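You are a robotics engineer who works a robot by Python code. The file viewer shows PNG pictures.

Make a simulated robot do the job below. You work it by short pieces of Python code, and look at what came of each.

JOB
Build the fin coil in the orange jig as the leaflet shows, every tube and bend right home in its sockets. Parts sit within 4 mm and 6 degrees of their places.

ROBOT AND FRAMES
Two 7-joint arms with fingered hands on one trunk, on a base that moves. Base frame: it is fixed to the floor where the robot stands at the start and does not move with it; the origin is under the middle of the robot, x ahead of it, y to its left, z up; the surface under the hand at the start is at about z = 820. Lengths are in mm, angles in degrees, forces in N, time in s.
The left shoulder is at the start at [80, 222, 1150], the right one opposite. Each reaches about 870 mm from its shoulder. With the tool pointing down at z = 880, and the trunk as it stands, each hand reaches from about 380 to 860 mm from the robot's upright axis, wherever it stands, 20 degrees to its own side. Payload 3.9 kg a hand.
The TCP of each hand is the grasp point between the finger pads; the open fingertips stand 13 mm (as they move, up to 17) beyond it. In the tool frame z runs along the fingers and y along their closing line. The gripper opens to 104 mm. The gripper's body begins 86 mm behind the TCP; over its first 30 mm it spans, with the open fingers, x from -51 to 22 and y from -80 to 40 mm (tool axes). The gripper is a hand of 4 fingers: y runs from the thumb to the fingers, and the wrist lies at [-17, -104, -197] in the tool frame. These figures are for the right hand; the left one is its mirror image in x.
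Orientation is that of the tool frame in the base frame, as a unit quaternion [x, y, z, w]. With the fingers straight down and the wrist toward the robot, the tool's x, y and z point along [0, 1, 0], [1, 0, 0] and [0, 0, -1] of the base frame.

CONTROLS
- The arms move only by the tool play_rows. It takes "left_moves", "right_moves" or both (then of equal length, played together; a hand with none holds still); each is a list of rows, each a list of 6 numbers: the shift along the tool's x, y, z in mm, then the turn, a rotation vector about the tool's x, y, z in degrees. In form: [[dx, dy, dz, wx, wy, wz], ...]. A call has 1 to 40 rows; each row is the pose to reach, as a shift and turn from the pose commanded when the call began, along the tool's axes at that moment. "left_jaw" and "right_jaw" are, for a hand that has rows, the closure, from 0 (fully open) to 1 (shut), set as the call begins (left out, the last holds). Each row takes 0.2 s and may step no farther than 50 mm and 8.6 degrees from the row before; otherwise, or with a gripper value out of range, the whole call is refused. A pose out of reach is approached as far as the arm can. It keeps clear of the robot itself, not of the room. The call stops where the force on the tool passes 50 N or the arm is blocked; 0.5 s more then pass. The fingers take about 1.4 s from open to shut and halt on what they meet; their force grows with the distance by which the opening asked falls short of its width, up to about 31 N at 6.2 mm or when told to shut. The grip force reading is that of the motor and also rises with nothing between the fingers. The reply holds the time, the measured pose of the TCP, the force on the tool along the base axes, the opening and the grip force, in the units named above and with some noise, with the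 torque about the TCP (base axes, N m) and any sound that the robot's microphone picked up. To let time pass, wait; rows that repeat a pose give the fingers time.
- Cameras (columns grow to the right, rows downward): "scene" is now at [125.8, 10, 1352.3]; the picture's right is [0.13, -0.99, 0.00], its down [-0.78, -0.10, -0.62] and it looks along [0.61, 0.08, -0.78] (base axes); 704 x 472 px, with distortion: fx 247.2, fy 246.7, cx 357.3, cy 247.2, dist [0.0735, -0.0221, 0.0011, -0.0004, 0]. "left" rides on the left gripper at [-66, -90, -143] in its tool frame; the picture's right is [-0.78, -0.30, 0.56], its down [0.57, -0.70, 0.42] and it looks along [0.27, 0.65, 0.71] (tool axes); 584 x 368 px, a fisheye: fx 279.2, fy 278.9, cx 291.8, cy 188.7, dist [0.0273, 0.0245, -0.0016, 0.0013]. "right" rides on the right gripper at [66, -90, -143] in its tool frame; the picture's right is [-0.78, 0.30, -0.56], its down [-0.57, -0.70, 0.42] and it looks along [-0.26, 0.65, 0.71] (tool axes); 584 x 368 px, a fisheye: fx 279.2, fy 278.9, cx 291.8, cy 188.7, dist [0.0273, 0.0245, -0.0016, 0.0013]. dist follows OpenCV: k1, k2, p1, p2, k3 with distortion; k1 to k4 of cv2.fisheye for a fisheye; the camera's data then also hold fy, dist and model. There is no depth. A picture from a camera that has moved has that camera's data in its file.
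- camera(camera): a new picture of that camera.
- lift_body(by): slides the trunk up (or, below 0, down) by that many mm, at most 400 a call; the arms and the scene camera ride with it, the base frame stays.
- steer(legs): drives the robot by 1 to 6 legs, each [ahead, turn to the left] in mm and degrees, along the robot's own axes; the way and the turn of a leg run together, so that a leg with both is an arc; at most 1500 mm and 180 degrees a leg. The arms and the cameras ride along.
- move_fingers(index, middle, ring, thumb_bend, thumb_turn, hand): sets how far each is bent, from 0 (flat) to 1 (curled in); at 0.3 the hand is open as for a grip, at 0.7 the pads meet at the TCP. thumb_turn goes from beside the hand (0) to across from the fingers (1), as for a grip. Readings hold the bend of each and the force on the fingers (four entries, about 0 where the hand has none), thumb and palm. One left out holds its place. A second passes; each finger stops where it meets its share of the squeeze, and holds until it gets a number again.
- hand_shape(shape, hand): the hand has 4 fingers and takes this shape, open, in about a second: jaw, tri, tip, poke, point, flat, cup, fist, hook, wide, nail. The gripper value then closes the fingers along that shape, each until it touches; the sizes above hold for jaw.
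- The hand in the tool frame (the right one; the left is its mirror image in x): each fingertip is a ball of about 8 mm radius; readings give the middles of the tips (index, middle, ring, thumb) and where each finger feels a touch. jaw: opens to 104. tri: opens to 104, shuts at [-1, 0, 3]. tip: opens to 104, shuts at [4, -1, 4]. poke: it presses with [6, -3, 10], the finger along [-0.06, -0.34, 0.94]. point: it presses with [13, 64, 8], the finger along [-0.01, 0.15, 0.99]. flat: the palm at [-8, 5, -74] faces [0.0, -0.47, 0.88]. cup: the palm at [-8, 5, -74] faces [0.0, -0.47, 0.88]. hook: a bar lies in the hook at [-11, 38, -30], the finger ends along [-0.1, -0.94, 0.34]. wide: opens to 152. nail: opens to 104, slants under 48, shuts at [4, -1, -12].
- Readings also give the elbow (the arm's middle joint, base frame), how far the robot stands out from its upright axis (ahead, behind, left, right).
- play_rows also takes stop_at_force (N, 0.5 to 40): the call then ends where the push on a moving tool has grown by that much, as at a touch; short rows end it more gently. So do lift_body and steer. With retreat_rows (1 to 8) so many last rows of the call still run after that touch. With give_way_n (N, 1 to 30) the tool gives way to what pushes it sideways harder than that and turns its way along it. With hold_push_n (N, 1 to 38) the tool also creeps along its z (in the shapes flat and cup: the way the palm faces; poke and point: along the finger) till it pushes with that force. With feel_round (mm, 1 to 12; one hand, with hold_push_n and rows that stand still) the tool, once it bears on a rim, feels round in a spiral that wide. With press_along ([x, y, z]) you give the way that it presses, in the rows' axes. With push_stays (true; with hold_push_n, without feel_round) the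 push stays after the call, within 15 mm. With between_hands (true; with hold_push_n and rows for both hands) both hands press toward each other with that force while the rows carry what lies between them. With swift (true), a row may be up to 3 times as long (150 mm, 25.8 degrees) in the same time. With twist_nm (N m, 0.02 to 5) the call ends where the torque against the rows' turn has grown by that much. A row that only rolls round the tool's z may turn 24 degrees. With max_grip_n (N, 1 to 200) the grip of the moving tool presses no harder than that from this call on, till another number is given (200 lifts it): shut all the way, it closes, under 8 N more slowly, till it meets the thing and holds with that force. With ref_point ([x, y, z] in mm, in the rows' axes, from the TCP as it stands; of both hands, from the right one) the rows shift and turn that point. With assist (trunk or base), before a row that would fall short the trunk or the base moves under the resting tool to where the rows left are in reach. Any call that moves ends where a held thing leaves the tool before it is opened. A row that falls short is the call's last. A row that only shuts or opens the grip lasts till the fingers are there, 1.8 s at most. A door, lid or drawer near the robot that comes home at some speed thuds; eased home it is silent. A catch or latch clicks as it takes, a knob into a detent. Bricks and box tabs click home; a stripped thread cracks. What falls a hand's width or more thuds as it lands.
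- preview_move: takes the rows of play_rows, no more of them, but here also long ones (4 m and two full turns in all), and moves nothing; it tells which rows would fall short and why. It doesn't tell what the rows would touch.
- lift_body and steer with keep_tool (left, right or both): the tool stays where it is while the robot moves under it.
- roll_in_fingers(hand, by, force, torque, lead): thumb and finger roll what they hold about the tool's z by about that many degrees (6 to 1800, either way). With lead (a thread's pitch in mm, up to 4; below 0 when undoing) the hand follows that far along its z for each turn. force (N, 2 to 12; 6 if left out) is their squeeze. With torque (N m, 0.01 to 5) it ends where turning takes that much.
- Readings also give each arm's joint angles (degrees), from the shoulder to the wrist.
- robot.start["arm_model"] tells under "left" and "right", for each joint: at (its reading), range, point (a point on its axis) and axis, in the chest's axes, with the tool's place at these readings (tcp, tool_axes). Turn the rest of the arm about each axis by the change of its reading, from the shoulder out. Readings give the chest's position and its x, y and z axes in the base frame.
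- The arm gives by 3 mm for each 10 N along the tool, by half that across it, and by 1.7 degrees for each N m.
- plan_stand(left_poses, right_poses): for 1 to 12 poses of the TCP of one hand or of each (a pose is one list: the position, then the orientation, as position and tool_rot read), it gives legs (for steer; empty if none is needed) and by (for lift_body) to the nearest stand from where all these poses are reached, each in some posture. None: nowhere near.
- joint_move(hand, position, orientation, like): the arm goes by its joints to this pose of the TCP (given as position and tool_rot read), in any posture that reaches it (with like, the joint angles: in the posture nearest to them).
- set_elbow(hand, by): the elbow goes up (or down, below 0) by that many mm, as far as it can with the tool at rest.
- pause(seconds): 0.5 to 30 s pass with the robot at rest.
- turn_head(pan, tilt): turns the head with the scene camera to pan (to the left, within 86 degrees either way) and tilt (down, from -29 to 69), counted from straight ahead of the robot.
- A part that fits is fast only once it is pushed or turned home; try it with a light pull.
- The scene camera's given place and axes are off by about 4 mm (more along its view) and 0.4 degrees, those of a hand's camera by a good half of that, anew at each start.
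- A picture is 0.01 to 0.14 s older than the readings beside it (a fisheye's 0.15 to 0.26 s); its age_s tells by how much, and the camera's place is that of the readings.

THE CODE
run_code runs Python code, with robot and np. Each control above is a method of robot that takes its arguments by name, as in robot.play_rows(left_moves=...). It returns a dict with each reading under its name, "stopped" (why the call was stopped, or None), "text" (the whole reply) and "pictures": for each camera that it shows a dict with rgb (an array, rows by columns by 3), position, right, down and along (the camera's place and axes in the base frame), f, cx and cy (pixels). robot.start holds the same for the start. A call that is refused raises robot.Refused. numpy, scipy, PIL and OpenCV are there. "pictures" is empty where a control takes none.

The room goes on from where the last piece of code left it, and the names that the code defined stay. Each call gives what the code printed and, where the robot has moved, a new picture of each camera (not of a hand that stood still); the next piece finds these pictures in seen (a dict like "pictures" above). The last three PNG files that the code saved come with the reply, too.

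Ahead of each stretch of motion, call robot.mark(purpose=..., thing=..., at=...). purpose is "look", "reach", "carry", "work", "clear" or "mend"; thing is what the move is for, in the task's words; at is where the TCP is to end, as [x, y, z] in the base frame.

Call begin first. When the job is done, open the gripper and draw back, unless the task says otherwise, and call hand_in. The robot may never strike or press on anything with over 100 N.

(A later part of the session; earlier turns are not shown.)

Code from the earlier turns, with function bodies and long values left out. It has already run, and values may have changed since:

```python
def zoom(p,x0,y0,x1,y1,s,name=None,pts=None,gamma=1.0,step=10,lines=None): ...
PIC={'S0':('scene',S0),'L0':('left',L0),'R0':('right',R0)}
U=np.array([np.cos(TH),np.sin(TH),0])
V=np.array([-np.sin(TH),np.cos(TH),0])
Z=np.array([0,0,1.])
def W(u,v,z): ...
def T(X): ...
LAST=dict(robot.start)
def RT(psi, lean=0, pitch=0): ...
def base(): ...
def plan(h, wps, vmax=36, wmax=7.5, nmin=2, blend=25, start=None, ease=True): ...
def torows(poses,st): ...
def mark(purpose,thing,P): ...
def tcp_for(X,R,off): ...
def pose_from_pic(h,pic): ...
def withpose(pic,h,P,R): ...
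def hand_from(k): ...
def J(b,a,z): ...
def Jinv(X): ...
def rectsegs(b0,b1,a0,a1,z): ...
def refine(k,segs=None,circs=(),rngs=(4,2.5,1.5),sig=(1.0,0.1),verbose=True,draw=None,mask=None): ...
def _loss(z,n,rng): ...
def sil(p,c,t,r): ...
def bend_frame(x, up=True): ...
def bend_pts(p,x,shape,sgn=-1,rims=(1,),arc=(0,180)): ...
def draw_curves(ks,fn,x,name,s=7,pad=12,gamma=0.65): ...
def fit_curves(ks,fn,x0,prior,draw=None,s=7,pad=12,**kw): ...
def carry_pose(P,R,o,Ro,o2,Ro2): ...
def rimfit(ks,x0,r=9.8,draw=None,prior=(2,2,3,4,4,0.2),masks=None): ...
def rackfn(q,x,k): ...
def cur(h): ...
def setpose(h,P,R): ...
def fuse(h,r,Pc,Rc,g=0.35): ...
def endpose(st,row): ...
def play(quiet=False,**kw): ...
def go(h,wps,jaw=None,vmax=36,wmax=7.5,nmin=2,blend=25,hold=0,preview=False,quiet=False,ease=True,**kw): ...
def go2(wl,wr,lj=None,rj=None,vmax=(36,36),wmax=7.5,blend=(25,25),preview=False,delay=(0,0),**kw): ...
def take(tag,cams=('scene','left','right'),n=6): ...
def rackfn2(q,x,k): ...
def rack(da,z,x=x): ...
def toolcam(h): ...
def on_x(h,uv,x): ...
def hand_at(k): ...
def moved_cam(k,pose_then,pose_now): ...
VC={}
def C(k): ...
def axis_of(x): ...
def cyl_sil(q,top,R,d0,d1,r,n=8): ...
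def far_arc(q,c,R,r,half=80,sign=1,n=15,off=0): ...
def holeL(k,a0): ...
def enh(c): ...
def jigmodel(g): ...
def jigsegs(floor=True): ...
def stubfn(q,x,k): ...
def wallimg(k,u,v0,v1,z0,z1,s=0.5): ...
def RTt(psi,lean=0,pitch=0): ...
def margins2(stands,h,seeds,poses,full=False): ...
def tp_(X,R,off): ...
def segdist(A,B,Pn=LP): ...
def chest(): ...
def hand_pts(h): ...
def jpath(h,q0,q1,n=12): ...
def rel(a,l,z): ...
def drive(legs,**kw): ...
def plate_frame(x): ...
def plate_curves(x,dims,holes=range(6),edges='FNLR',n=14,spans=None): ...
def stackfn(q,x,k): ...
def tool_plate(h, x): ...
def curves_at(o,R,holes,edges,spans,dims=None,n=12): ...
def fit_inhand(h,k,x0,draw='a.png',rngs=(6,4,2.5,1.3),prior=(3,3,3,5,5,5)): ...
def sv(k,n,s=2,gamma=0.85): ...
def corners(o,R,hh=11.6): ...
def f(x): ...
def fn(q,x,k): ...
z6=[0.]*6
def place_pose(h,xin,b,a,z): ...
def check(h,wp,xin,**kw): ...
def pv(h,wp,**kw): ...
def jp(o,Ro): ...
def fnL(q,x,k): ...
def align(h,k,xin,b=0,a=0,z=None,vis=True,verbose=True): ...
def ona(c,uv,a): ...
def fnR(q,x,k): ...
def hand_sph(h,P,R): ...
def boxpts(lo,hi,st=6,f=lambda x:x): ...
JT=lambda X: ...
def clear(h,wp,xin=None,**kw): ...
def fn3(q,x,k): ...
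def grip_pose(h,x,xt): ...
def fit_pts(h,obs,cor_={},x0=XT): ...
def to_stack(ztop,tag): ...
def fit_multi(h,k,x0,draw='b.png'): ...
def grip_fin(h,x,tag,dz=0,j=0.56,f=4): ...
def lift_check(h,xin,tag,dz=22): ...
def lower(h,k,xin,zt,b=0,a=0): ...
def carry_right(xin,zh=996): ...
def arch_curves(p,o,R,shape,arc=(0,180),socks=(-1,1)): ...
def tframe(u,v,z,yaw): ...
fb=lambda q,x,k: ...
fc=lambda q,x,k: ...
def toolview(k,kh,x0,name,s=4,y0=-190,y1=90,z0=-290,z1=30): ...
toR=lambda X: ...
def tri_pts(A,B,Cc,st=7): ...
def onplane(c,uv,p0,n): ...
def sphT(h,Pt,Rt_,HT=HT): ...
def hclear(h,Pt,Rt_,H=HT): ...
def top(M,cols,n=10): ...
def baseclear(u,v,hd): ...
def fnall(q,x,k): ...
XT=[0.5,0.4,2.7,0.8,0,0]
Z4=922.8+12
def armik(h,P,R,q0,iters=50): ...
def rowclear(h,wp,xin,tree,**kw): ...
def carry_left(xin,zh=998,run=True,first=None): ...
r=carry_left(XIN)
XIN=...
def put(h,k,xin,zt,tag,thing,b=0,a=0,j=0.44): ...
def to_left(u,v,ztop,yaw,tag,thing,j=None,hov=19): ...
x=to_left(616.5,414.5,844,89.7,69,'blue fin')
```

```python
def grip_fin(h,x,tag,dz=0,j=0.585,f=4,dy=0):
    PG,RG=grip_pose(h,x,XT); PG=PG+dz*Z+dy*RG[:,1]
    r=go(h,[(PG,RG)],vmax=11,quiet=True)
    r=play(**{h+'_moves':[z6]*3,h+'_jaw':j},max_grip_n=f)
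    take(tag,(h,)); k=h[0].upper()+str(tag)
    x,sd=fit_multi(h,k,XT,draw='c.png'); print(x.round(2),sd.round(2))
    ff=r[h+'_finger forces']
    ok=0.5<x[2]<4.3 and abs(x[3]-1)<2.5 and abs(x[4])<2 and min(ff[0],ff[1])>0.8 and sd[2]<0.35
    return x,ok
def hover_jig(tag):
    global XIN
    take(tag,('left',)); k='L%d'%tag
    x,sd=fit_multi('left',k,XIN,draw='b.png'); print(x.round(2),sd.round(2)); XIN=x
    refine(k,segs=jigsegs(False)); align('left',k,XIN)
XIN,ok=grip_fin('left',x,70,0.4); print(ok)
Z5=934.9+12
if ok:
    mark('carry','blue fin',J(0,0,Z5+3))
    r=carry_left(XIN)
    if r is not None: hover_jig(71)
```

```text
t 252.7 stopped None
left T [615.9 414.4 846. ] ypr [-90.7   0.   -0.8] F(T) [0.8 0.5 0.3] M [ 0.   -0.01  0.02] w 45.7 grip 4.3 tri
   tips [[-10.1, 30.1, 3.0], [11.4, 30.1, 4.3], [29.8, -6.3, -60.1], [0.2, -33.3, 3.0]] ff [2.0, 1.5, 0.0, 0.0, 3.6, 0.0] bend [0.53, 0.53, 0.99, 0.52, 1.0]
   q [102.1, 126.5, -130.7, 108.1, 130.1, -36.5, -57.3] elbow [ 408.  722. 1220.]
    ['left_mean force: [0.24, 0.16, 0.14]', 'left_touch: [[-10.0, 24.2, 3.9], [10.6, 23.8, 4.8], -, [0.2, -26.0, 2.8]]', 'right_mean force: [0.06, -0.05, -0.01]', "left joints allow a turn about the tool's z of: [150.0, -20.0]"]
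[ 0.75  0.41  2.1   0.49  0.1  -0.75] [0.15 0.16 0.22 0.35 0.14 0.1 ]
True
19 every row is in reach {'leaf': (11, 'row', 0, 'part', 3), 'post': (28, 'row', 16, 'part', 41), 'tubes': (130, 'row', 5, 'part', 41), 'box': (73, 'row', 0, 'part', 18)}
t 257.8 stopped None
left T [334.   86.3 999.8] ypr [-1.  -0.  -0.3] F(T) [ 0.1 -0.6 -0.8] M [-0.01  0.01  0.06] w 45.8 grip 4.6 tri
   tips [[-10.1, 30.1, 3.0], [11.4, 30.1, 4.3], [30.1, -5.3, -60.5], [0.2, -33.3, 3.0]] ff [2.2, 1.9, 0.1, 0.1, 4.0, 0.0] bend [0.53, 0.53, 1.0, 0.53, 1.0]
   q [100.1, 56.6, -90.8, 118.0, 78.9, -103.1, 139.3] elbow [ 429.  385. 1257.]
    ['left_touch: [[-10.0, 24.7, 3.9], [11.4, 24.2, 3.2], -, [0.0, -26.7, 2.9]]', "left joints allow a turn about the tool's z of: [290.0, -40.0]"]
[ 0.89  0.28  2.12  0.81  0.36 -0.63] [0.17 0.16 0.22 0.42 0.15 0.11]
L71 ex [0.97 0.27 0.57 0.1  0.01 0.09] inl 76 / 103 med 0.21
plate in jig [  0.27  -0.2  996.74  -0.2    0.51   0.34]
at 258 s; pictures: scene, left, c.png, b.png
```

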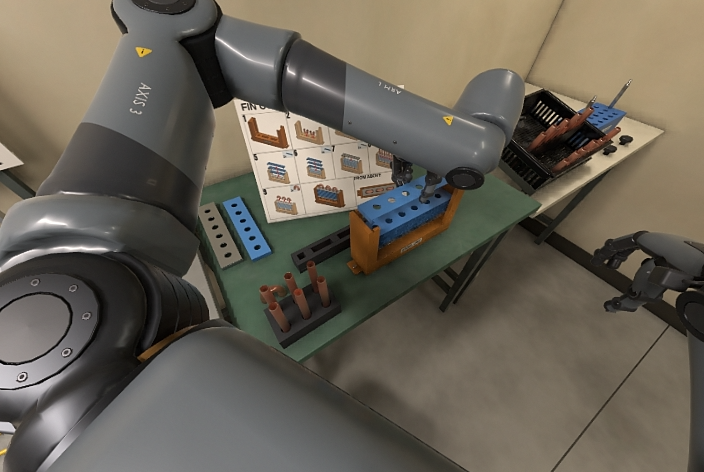

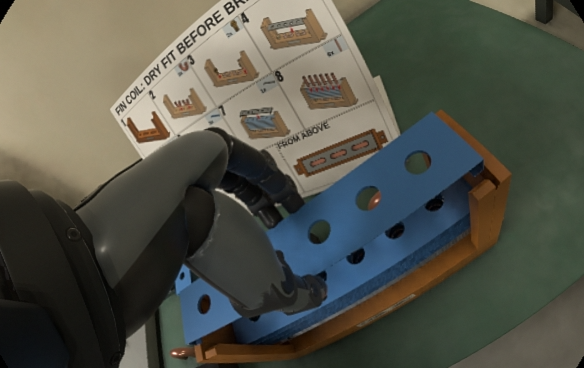

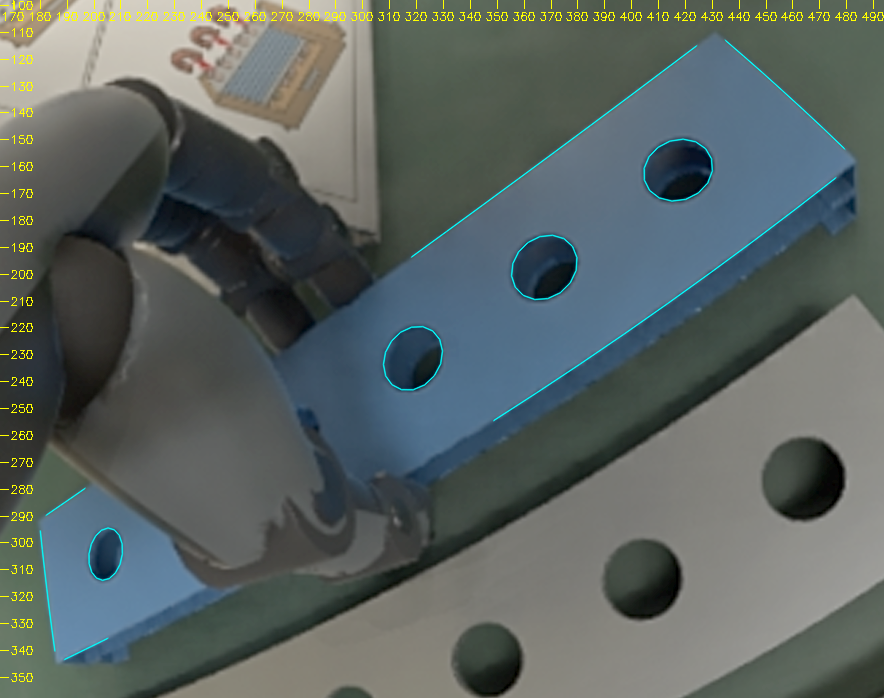

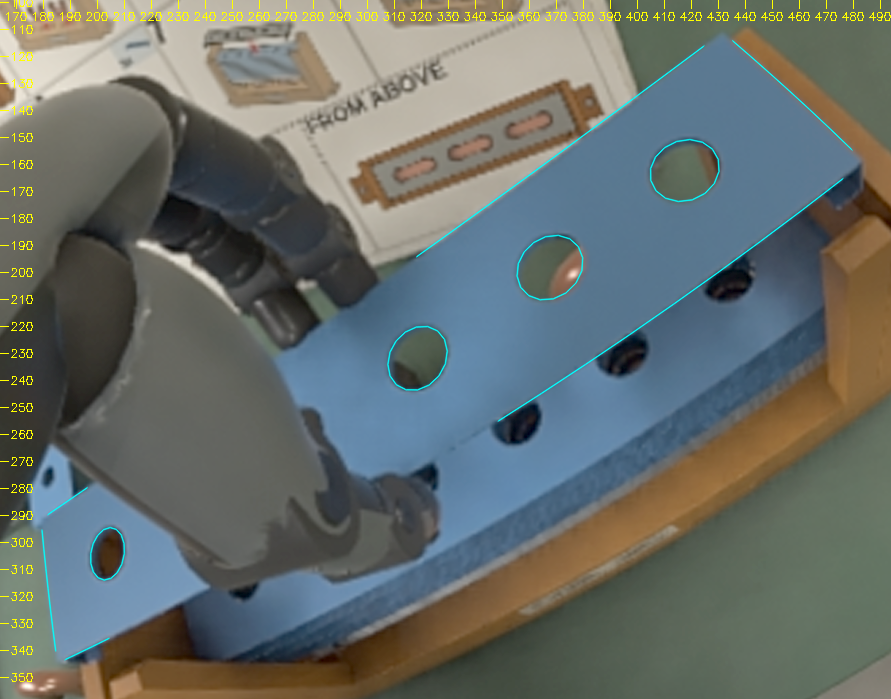

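```python
q=put('left','L71',XIN,Z5,72,'blue fin',0,0.5)
if abs(q[2]-Z5)<1.5 and abs(q[4])<1.5 and abs(q[5])<1:
    x=to_left(615.8,414.0,832,89.7,73,'blue fin',j=0.51,hov=15)
    if x is not None:
        qq=dict(toolcam('left')); qq['rgb']=PIC['L73'][1]['rgb']; VC['tool']=qq
        def fg(q,x,k):
            o,R=tool_plate('left',x); return curves_at(o,R,[0,1,2],'F',[(-20,-120)],n=12)+curves_at(o,R,[],'R',[],n=12)
        xg,sd=fit_curves(['tool'],fg,np.array(x)+[16.5,-69.3,-1,0,0,0],[4,4,1,0.3,0.3,2],rngs=(8,4,2,1.3),draw='a.png',pad=30); print('grey',xg.round(2),sd.round(2),'gap',x[1]-xg[1]-50.5)
```

```text
plate in jig [  0.27  -0.2  996.74  -0.2    0.51   0.34]
t 259.9 stopped stopped in row 7 (left hand): the held thing left the tool; the commanded pose is now the measured one
left T [333.   83.9 952.6] ypr [-0.7 -0.4 -1. ] F(T) [-0.1  1.2 -0.4] M [0.01 0.01 0.  ] w 42.8 grip 0.0 tri
   tips [[-8.6, 28.8, 3.9], [11.8, 28.8, 3.6], [29.7, -6.7, -54.2], [-0.1, -29.8, 2.7]] ff [0.2, 0.1, 0.0, 0.0, 0.1, 0.1] bend [0.53, 0.54, 0.95, 0.54, 1.0]
   q [95.8, 54.3, -93.9, 117.9, 73.4, -100.7, 143.2] elbow [ 435.  375. 1233.]
    ["left joints allow a turn about the tool's z of: [300.0, -40.0]", 'stopped in row 7 (left hand): the held thing left the tool; the commanded pose is now the measured one']
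[ 2.02  0.15  3.67  0.98  0.32 -0.24] [0.14 0.18 0.27 0.49 0.17 0.12]
L72 ex [ 0.13  0.33  2.07 -0.05  0.02 -0.06] inl 85 / 94 med 0.11
lies at [  0.46   0.23 946.98  -0.09   0.05  -0.15]
16 every row is in reach {'leaf': (9, 'row', 15, 'part', 3), 'post': (60, 'row', 4, 'part', 10), 'tubes': (179, 'row', 6, 'part', 11), 'box': (63, 'row', 15, 'part', 18)}
None elbow [ 406.  720. 1221.] [100.3, 126.4, -129.2, 108.4, 130.5, -35.9, -57.0]
[-0.19  2.33 14.73  0.87  0.08  0.19] [0.17 0.16 0.25 0.39 0.17 0.11]
top at [615.76 412.35 831.74] TCP [615.98 414.87 846.44]
grey [ 16.21 -67.4   13.31   0.85   0.13  -0.24] [0.12 0.24 0.45 0.29 0.26 0.18] gap 19.22797882256461
at 265 s; pictures: scene, left, b.png, a.png
```

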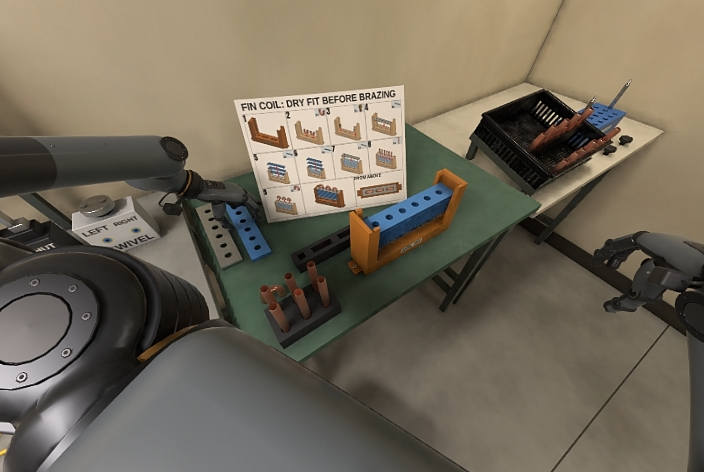

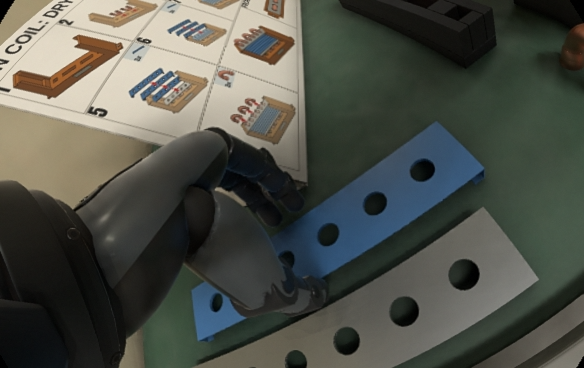

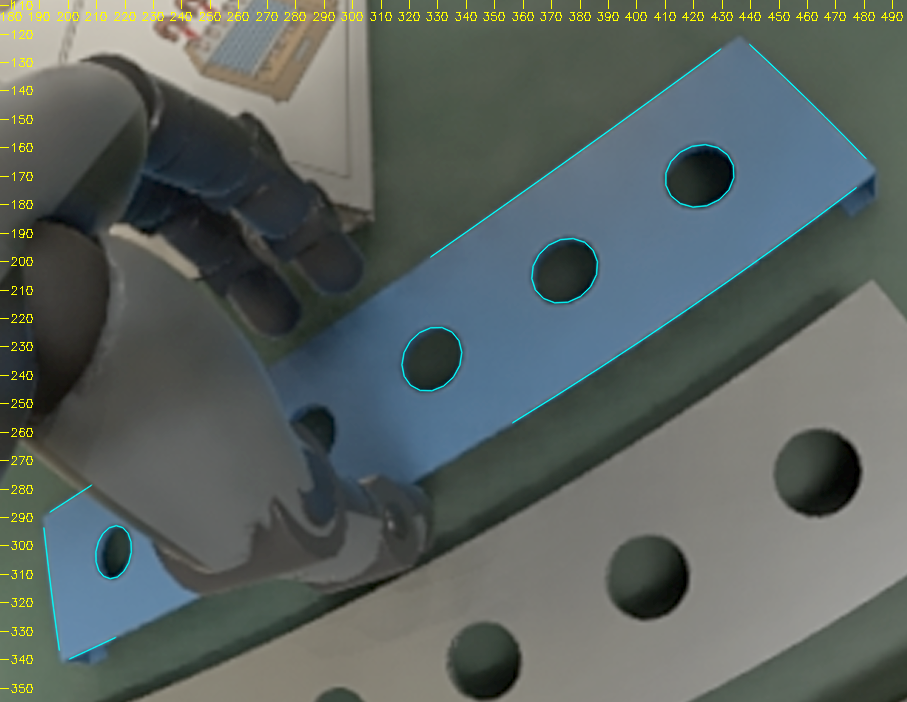

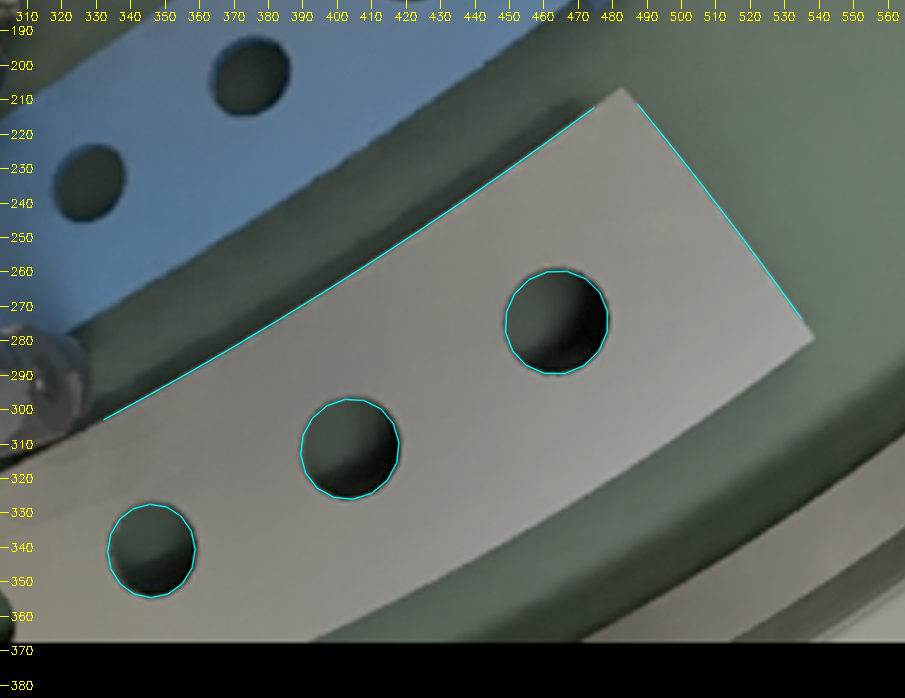

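```python
print(LAST['left_fingertips'])
ty=LAST['left_fingertips'][3][1]; ty=0.5*(ty-34.6); yv=ty+8.3+25.25+1.4; print('target y',yv)
PG,RG=grip_pose('left',x,[0.5,yv,2.8,0.8,0,0]); print(T(PG))
r=go('left',[(PG+9*Z,RG),(PG,RG)],vmax=5,blend=1,stop_at_force=4)
if r['stopped'] is None:
    r=play(left_moves=[z6]*2,left_jaw=0.585,max_grip_n=4)
take(74,('left',))
x,sd=fit_multi('left','L74',XT,draw='c.png'); print(x.round(2),sd.round(2)); XIN=x
```

```text
[[-10.6, 33.1, 3.2], [11.6, 33.3, 4.2], [29.7, -6.7, -54.2], [-0.3, -33.7, 3.3]]
target y 0.7999999999999949
[615.26 413.2  834.53]
t 266.1 stopped None
left T [615.3 414.  833. ] ypr [-90.7   0.1  -0.8] F(T) [0.3 0.3 0.7] M [ 0.01  0.01 -0.02] w 51.1 grip 0.0 tri
   tips [[-10.6, 33.1, 3.2], [11.6, 33.3, 4.2], [29.7, -6.7, -54.2], [-0.3, -33.7, 3.3]] ff [0.1, 0.0, 0.0, 0.0, 0.4, 0.1] bend [0.51, 0.5, 0.95, 0.5, 1.0]
   q [97.8, 123.6, -129.4, 107.0, 135.0, -33.7, -60.9] elbow [ 412.  710. 1225.]
    ['left_touch: [-, -, -, [-4.2, -36.5, 11.9]]', "left joints allow a turn about the tool's z of: [150.0, -10.0]"]
t 267.1 stopped None
left T [615.2 414.3 833. ] ypr [-90.7   0.1  -0.8] F(T) [ 0.1  0.2 -0.1] M [ 0.02 -0.   -0.01] w 46.4 grip 4.1 tri
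   tips [[-10.8, 30.9, 3.5], [11.4, 31.2, 4.1], [30.2, -7.0, -60.4], [0.1, -31.6, 2.8]] ff [1.9, 1.9, 0.0, 0.0, 4.3, 0.0] bend [0.52, 0.52, 0.99, 0.52, 1.0]
   q [97.8, 123.6, -129.4, 107.0, 134.9, -33.7, -60.9] elbow [ 412.  710. 1225.]
    ['left_mean force: [0.07, 0.13, 0.06]', 'left_touch: [[-10.0, 25.4, 4.6], [10.8, 24.5, 4.6], -, [0.1, -25.8, 3.6]]', 'right_mean force: [-0.08, 0.16, 0.05]', "left joints allow a turn about the tool's z of: [150.0, -10.0]"]
[ 0.93  1.19  2.12  0.86 -0.04 -0.16] [0.2  0.16 0.25 0.36 0.18 0.12]
at 267 s; pictures: scene, left, c.png
```

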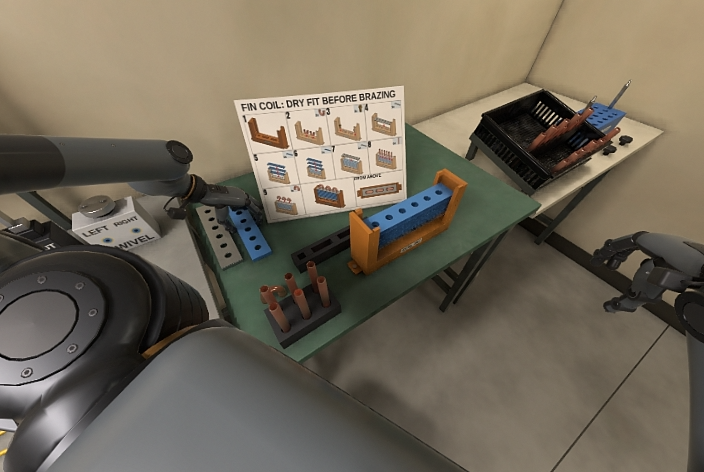

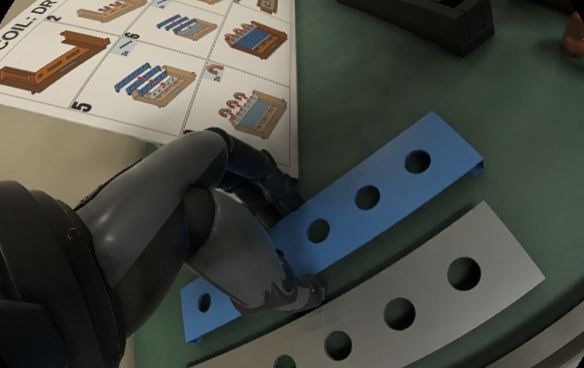

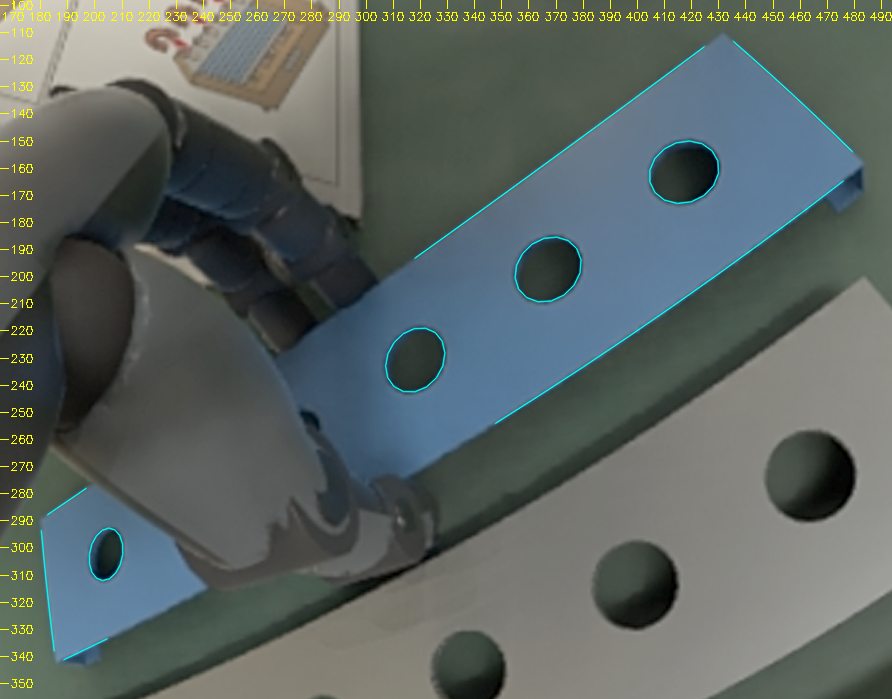

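```python
Z6=947+12
mark('carry','blue fin',J(0,0,Z6+3))
r=carry_left(XIN)
if r is not None: hover_jig(75)
```

```text
19 every row is in reach {'leaf': (9, 'row', 0, 'part', 3), 'post': (28, 'row', 16, 'part', 60), 'tubes': (131, 'row', 5, 'part', 41), 'box': (65, 'row', 0, 'part', 18)}
t 272.0 stopped None
left T [333.8  85.2 999. ] ypr [-0.2 -0.1 -1.2] F(T) [-0.9  0.3 -0.6] M [-0.    0.01 -0.03] w 45.6 grip 3.8 tri
   tips [[-10.8, 30.9, 3.5], [11.4, 31.2, 4.1], [30.2, -5.1, -60.8], [0.1, -31.6, 2.8]] ff [1.8, 2.2, 0.0, 0.0, 4.0, 0.0] bend [0.52, 0.52, 1.0, 0.52, 1.0]
   q [102.6, 55.9, -93.2, 117.6, 80.0, -102.4, 140.5] elbow [ 424.  385. 1262.]
    ['left_touch: [[-10.4, 25.5, 4.3], [11.1, 24.8, 3.7], -, [0.7, -24.2, 2.7]]', "left joints allow a turn about the tool's z of: [290.0, -40.0]"]
[ 0.75  1.15  2.19  1.62  0.36 -0.42] [0.15 0.16 0.22 0.36 0.15 0.11]
L75 ex [ 0.15 -0.46 -0.08  0.01 -0.01 -0.02] inl 77 / 104 med 0.24
plate in jig [  1.21  -1.14 997.4    0.46   0.37   0.27]
at 272 s; pictures: scene, left, b.png
```

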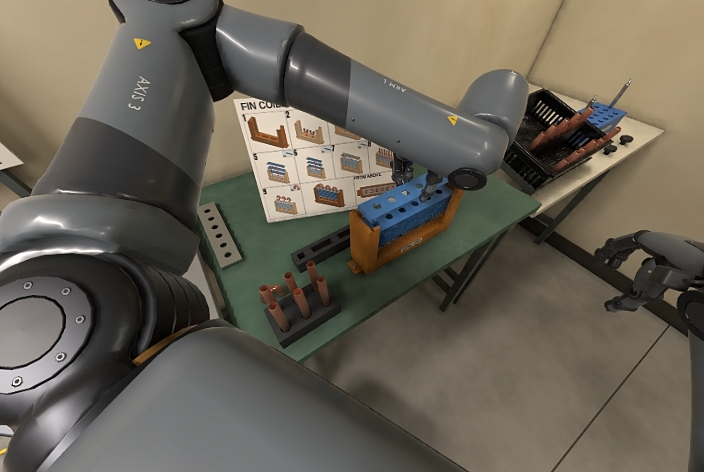

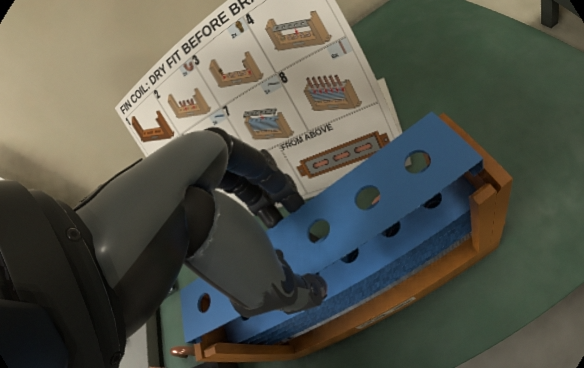

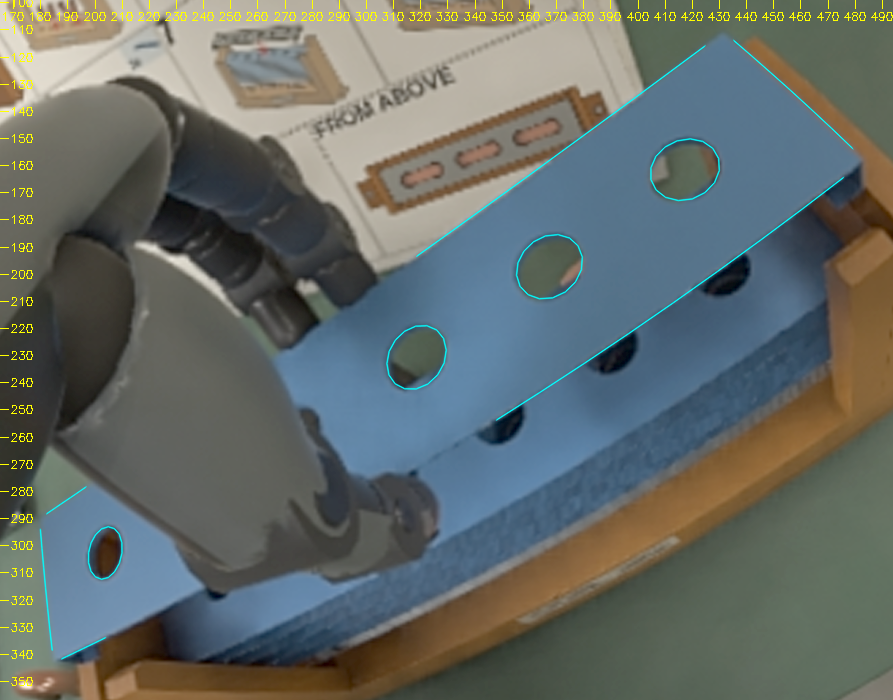

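```python
q=put('left','L75',XIN,Z6,76,'blue fin',0,0.5)
if abs(q[2]-Z6)<1.5 and abs(q[4])<1.5 and abs(q[5])<1:
    x=to_left(632.2,482.7,832,90.1,77,'grey end plate',j=0.49,hov=19)
```

```text
plate in jig [  1.21  -1.14 997.4    0.46   0.37   0.27]
t 273.7 stopped None
left T [332.1  86.2 962.3] ypr [-0.8 -0.2 -1.2] F(T) [-0.7 -0.3  0.4] M [-0.02  0.03  0.02] w 40.8 grip 2.2 tri
   tips [[-8.5, 28.2, 3.8], [11.2, 27.2, 2.4], [30.2, -5.1, -60.8], [-0.9, -26.7, 2.1]] ff [0.5, 0.1, 0.0, 0.0, 1.3, 0.1] bend [0.55, 0.55, 1.0, 0.54, 1.0]
   q [99.2, 54.7, -95.3, 118.4, 76.1, -100.2, 142.9] elbow [ 429.  378. 1244.]
    ['left_touch: [[-9.8, 25.6, -7.6], -, -, [-0.6, -23.8, -9.2]]', "left joints allow a turn about the tool's z of: [300.0, -40.0]"]
[-0.41  1.44  2.55  1.    0.08 -0.49] [0.16 0.17 0.26 0.44 0.15 0.11]
L76 ex [ 0.49 -0.2   0.69 -0.03  0.02  0.06] inl 82 / 92 med 0.13
lies at [  0.26  -0.57 958.9   -0.02  -0.11  -0.05]
17 every row is in reach {'leaf': (59, 'row', 10, 'part', 1), 'post': (60, 'row', 4, 'part', 10), 'tubes': (179, 'row', 6, 'part', 11), 'box': (19, 'row', 16, 'part', 17)}
None elbow [ 386.  744. 1220.] [95.9, 132.0, -125.6, 103.0, 137.9, -43.5, -68.9]
[ 0.37 -0.6  19.08  0.96  0.39 -0.06] [0.15 0.15 0.26 0.42 0.17 0.1 ]
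top at [632.59 482.86 831.57] TCP [632.24 482.53 850.65]
at 279 s; pictures: scene, left, b.png
```

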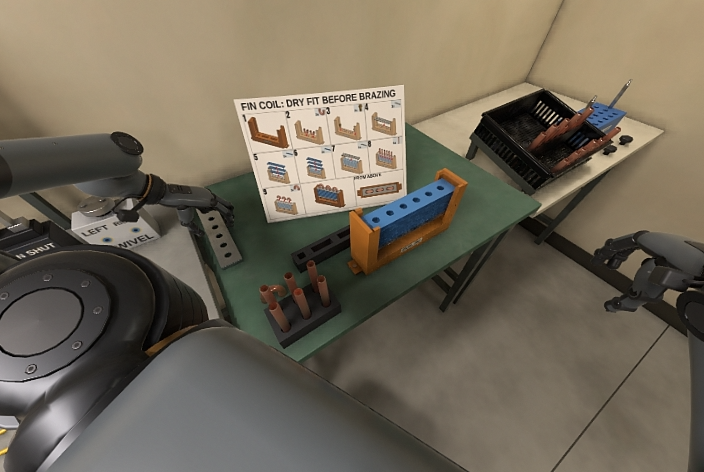

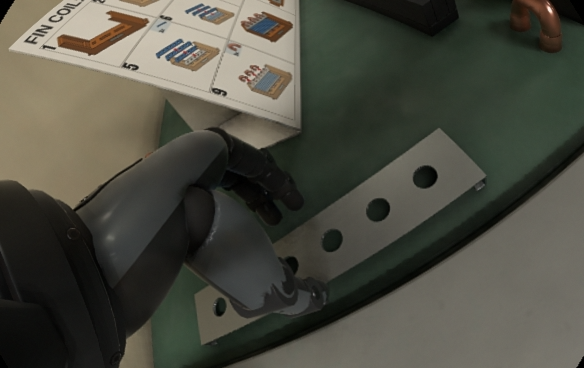

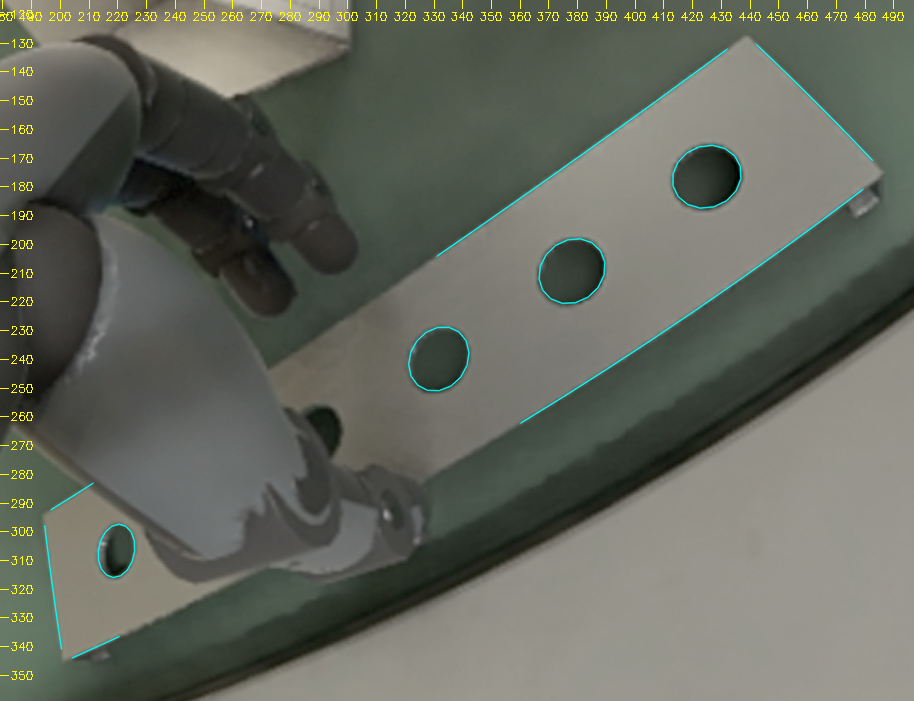

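```python
XT=[0.5,0.6,2.3,0.8,0,0]
XIN,ok=grip_fin('left',x,78,0.2,j=0.595,f=5); print(ok)
Z7=958.9+12
if ok:
    mark('carry','grey end plate',J(0,0,Z7+3))
    r=carry_left(XIN,zh=999)
    if r is not None: hover_jig(79)
```

```text
t 281.4 stopped None
left T [633.5 482.7 833.9] ypr [-89.7  -0.1  -0.8] F(T) [ 0.1  0.4 -0.2] M [-0.03  0.01  0.01] w 46.4 grip 5.1 tri
   tips [[-9.6, 31.5, 3.6], [10.9, 31.0, 3.5], [30.0, -7.2, -59.6], [0.1, -31.6, 3.4]] ff [2.1, 2.2, 0.0, 0.0, 4.2, 0.0] bend [0.52, 0.52, 0.99, 0.52, 1.0]
   q [97.2, 130.3, -129.4, 101.4, 139.9, -41.6, -71.6] elbow [ 391.  735. 1218.]
    ['left_mean force: [-0.06, 0.39, 0.05]', 'left_touch: [[-10.9, 24.9, 4.3], [11.0, 25.1, 4.3], -, [0.2, -25.4, 3.1]]', 'right_mean force: [0.0, -0.45, -0.04]', "left joints allow a turn about the tool's z of: [140.0, -30.0]"]
[ 0.48  1.61  2.3   0.98  0.26 -0.01] [0.17 0.15 0.22 0.34 0.15 0.1 ]
True
20 every row is in reach {'leaf': (42, 'row', 7, 'part', 97), 'post': (29, 'row', 17, 'part', 41), 'tubes': (130, 'row', 6, 'part', 41), 'box': (18, 'row', 0, 'part', 17)}
t 286.7 stopped None
left T [ 331.2   86.1 1000. ] ypr [-0.4 -0.5 -1.1] F(T) [ 0.  -0.8 -0.7] M [-0.02  0.   -0.01] w 45.8 grip 5.0 tri
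   tips [[-9.6, 31.5, 3.6], [10.9, 31.0, 3.5], [30.5, -4.6, -62.4], [1.1, -31.9, 3.4]] ff [1.9, 2.3, 0.0, 0.1, 4.2, 0.0] bend [0.52, 0.52, 1.0, 0.53, 1.0]
   q [100.6, 56.2, -91.0, 118.4, 78.9, -103.9, 140.9] elbow [ 432.  385. 1259.]
    ['left_touch: [[-8.8, 23.7, 3.9], [11.3, 25.0, 3.7], -, [0.9, -24.9, 3.8]]', "left joints allow a turn about the tool's z of: [290.0, -40.0]"]
[ 1.28  0.9   3.41  1.28 -0.1   0.86] [0.16 0.16 0.23 0.4  0.15 0.11]
L79 ex [ 0.85  0.14  0.63 -0.01  0.   -0.  ] inl 60 / 88 med 0.22
plate in jig [ -1.46   0.74 996.52  -1.     0.22  -0.61]
at 287 s; pictures: scene, left, c.png, b.png
```

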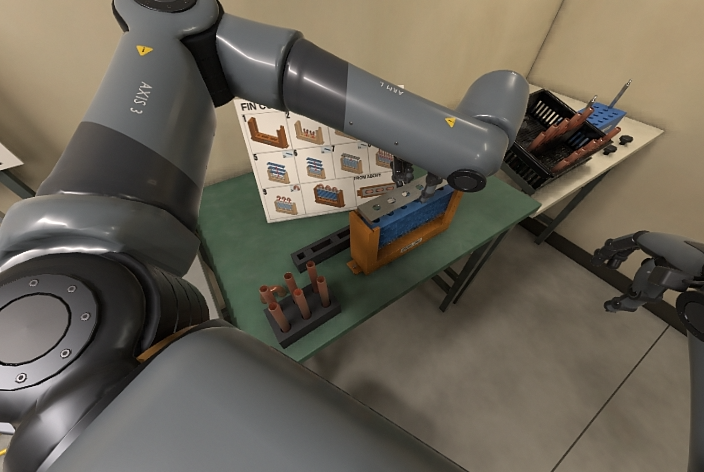

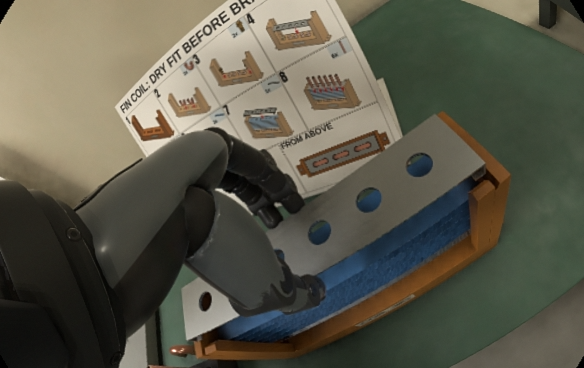

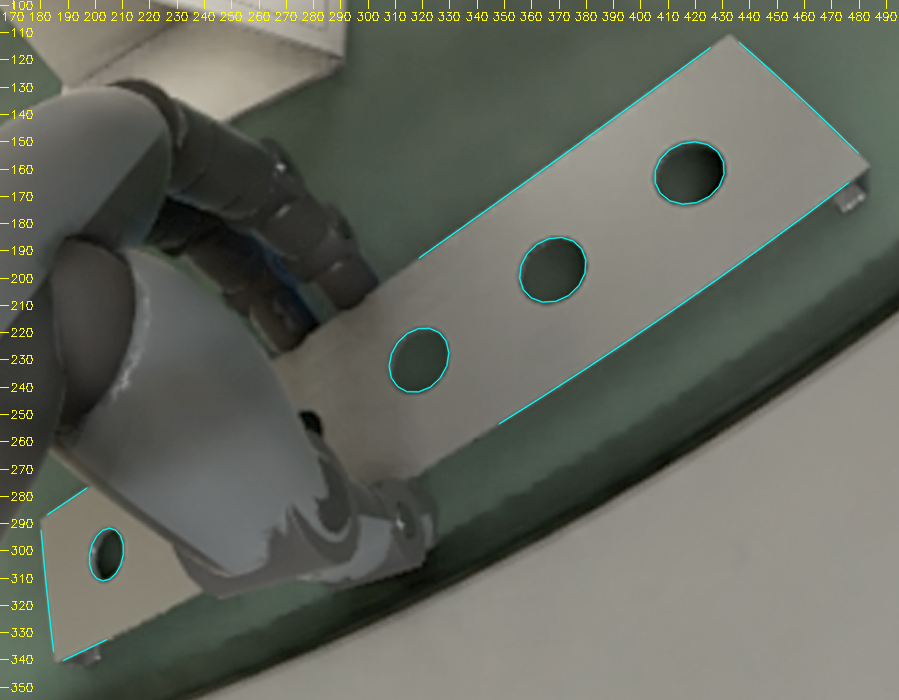

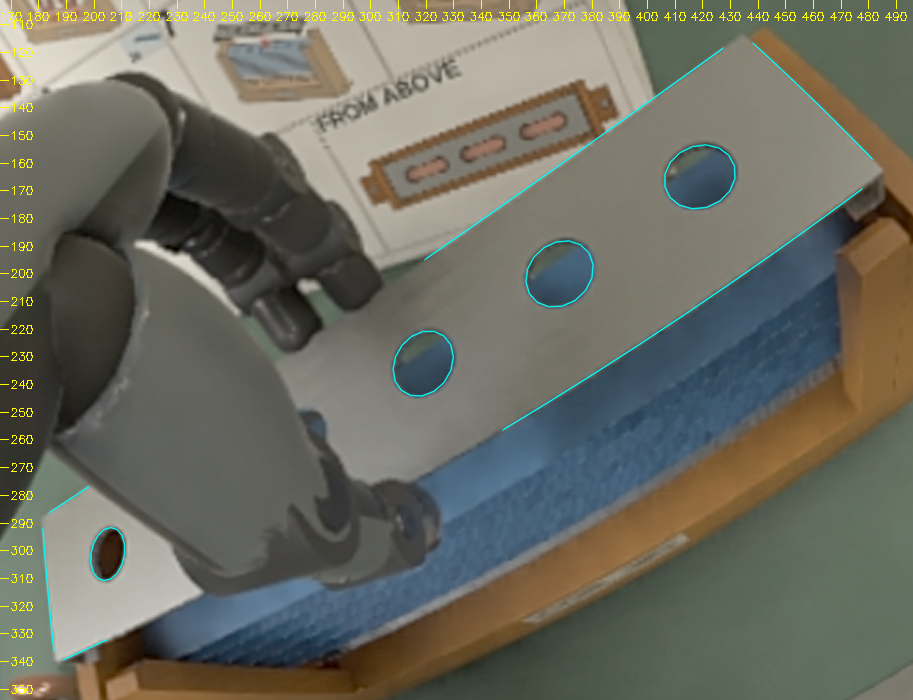

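```python
q=put('left','L79',XIN,Z7,80,'grey end plate',0,0.0,j=0.46)
take(80,('scene','right')); sv('S80','a.png'); zoom(C('R80'),0,0,200,130,7,'c.png',gamma=0.7,step=20);
```

```text
plate in jig [ -1.46   0.74 996.52  -1.     0.22  -0.61]
t 287.9 stopped None
left T [332.8  85.7 975.8] ypr [ 0.6  0.  -1.3] F(T) [-1.2  0.6 -1. ] M [-0.02  0.05 -0.06] w 45.9 grip 5.0 tri
   tips [[-9.6, 31.5, 3.6], [10.9, 31.0, 3.5], [30.5, -4.6, -62.4], [-0.2, -32.0, 3.0]] ff [1.9, 2.3, 0.0, 0.0, 4.9, 0.1] bend [0.52, 0.52, 1.0, 0.53, 1.0]
   q [101.8, 54.5, -96.1, 117.6, 78.8, -100.5, 143.3] elbow [ 423.  377. 1261.]
    ['left_touch: [[-8.9, 24.0, 3.9], [11.1, 25.5, 3.9], -, [0.1, -25.0, 3.0]]', "left joints allow a turn about the tool's z of: [300.0, -40.0]"]
[0.75 0.74 4.72 1.55 0.06 0.84] [0.16 0.15 0.22 0.37 0.14 0.1 ]
L80 ex [ 0.49 -0.27  0.07  0.05  0.04 -0.  ] inl 86 / 102 med 0.13
lies at [  0.17  -0.57 970.61   0.04   0.23   0.04]
at 289 s; pictures: scene, left, b.png, a.png, c.png
```

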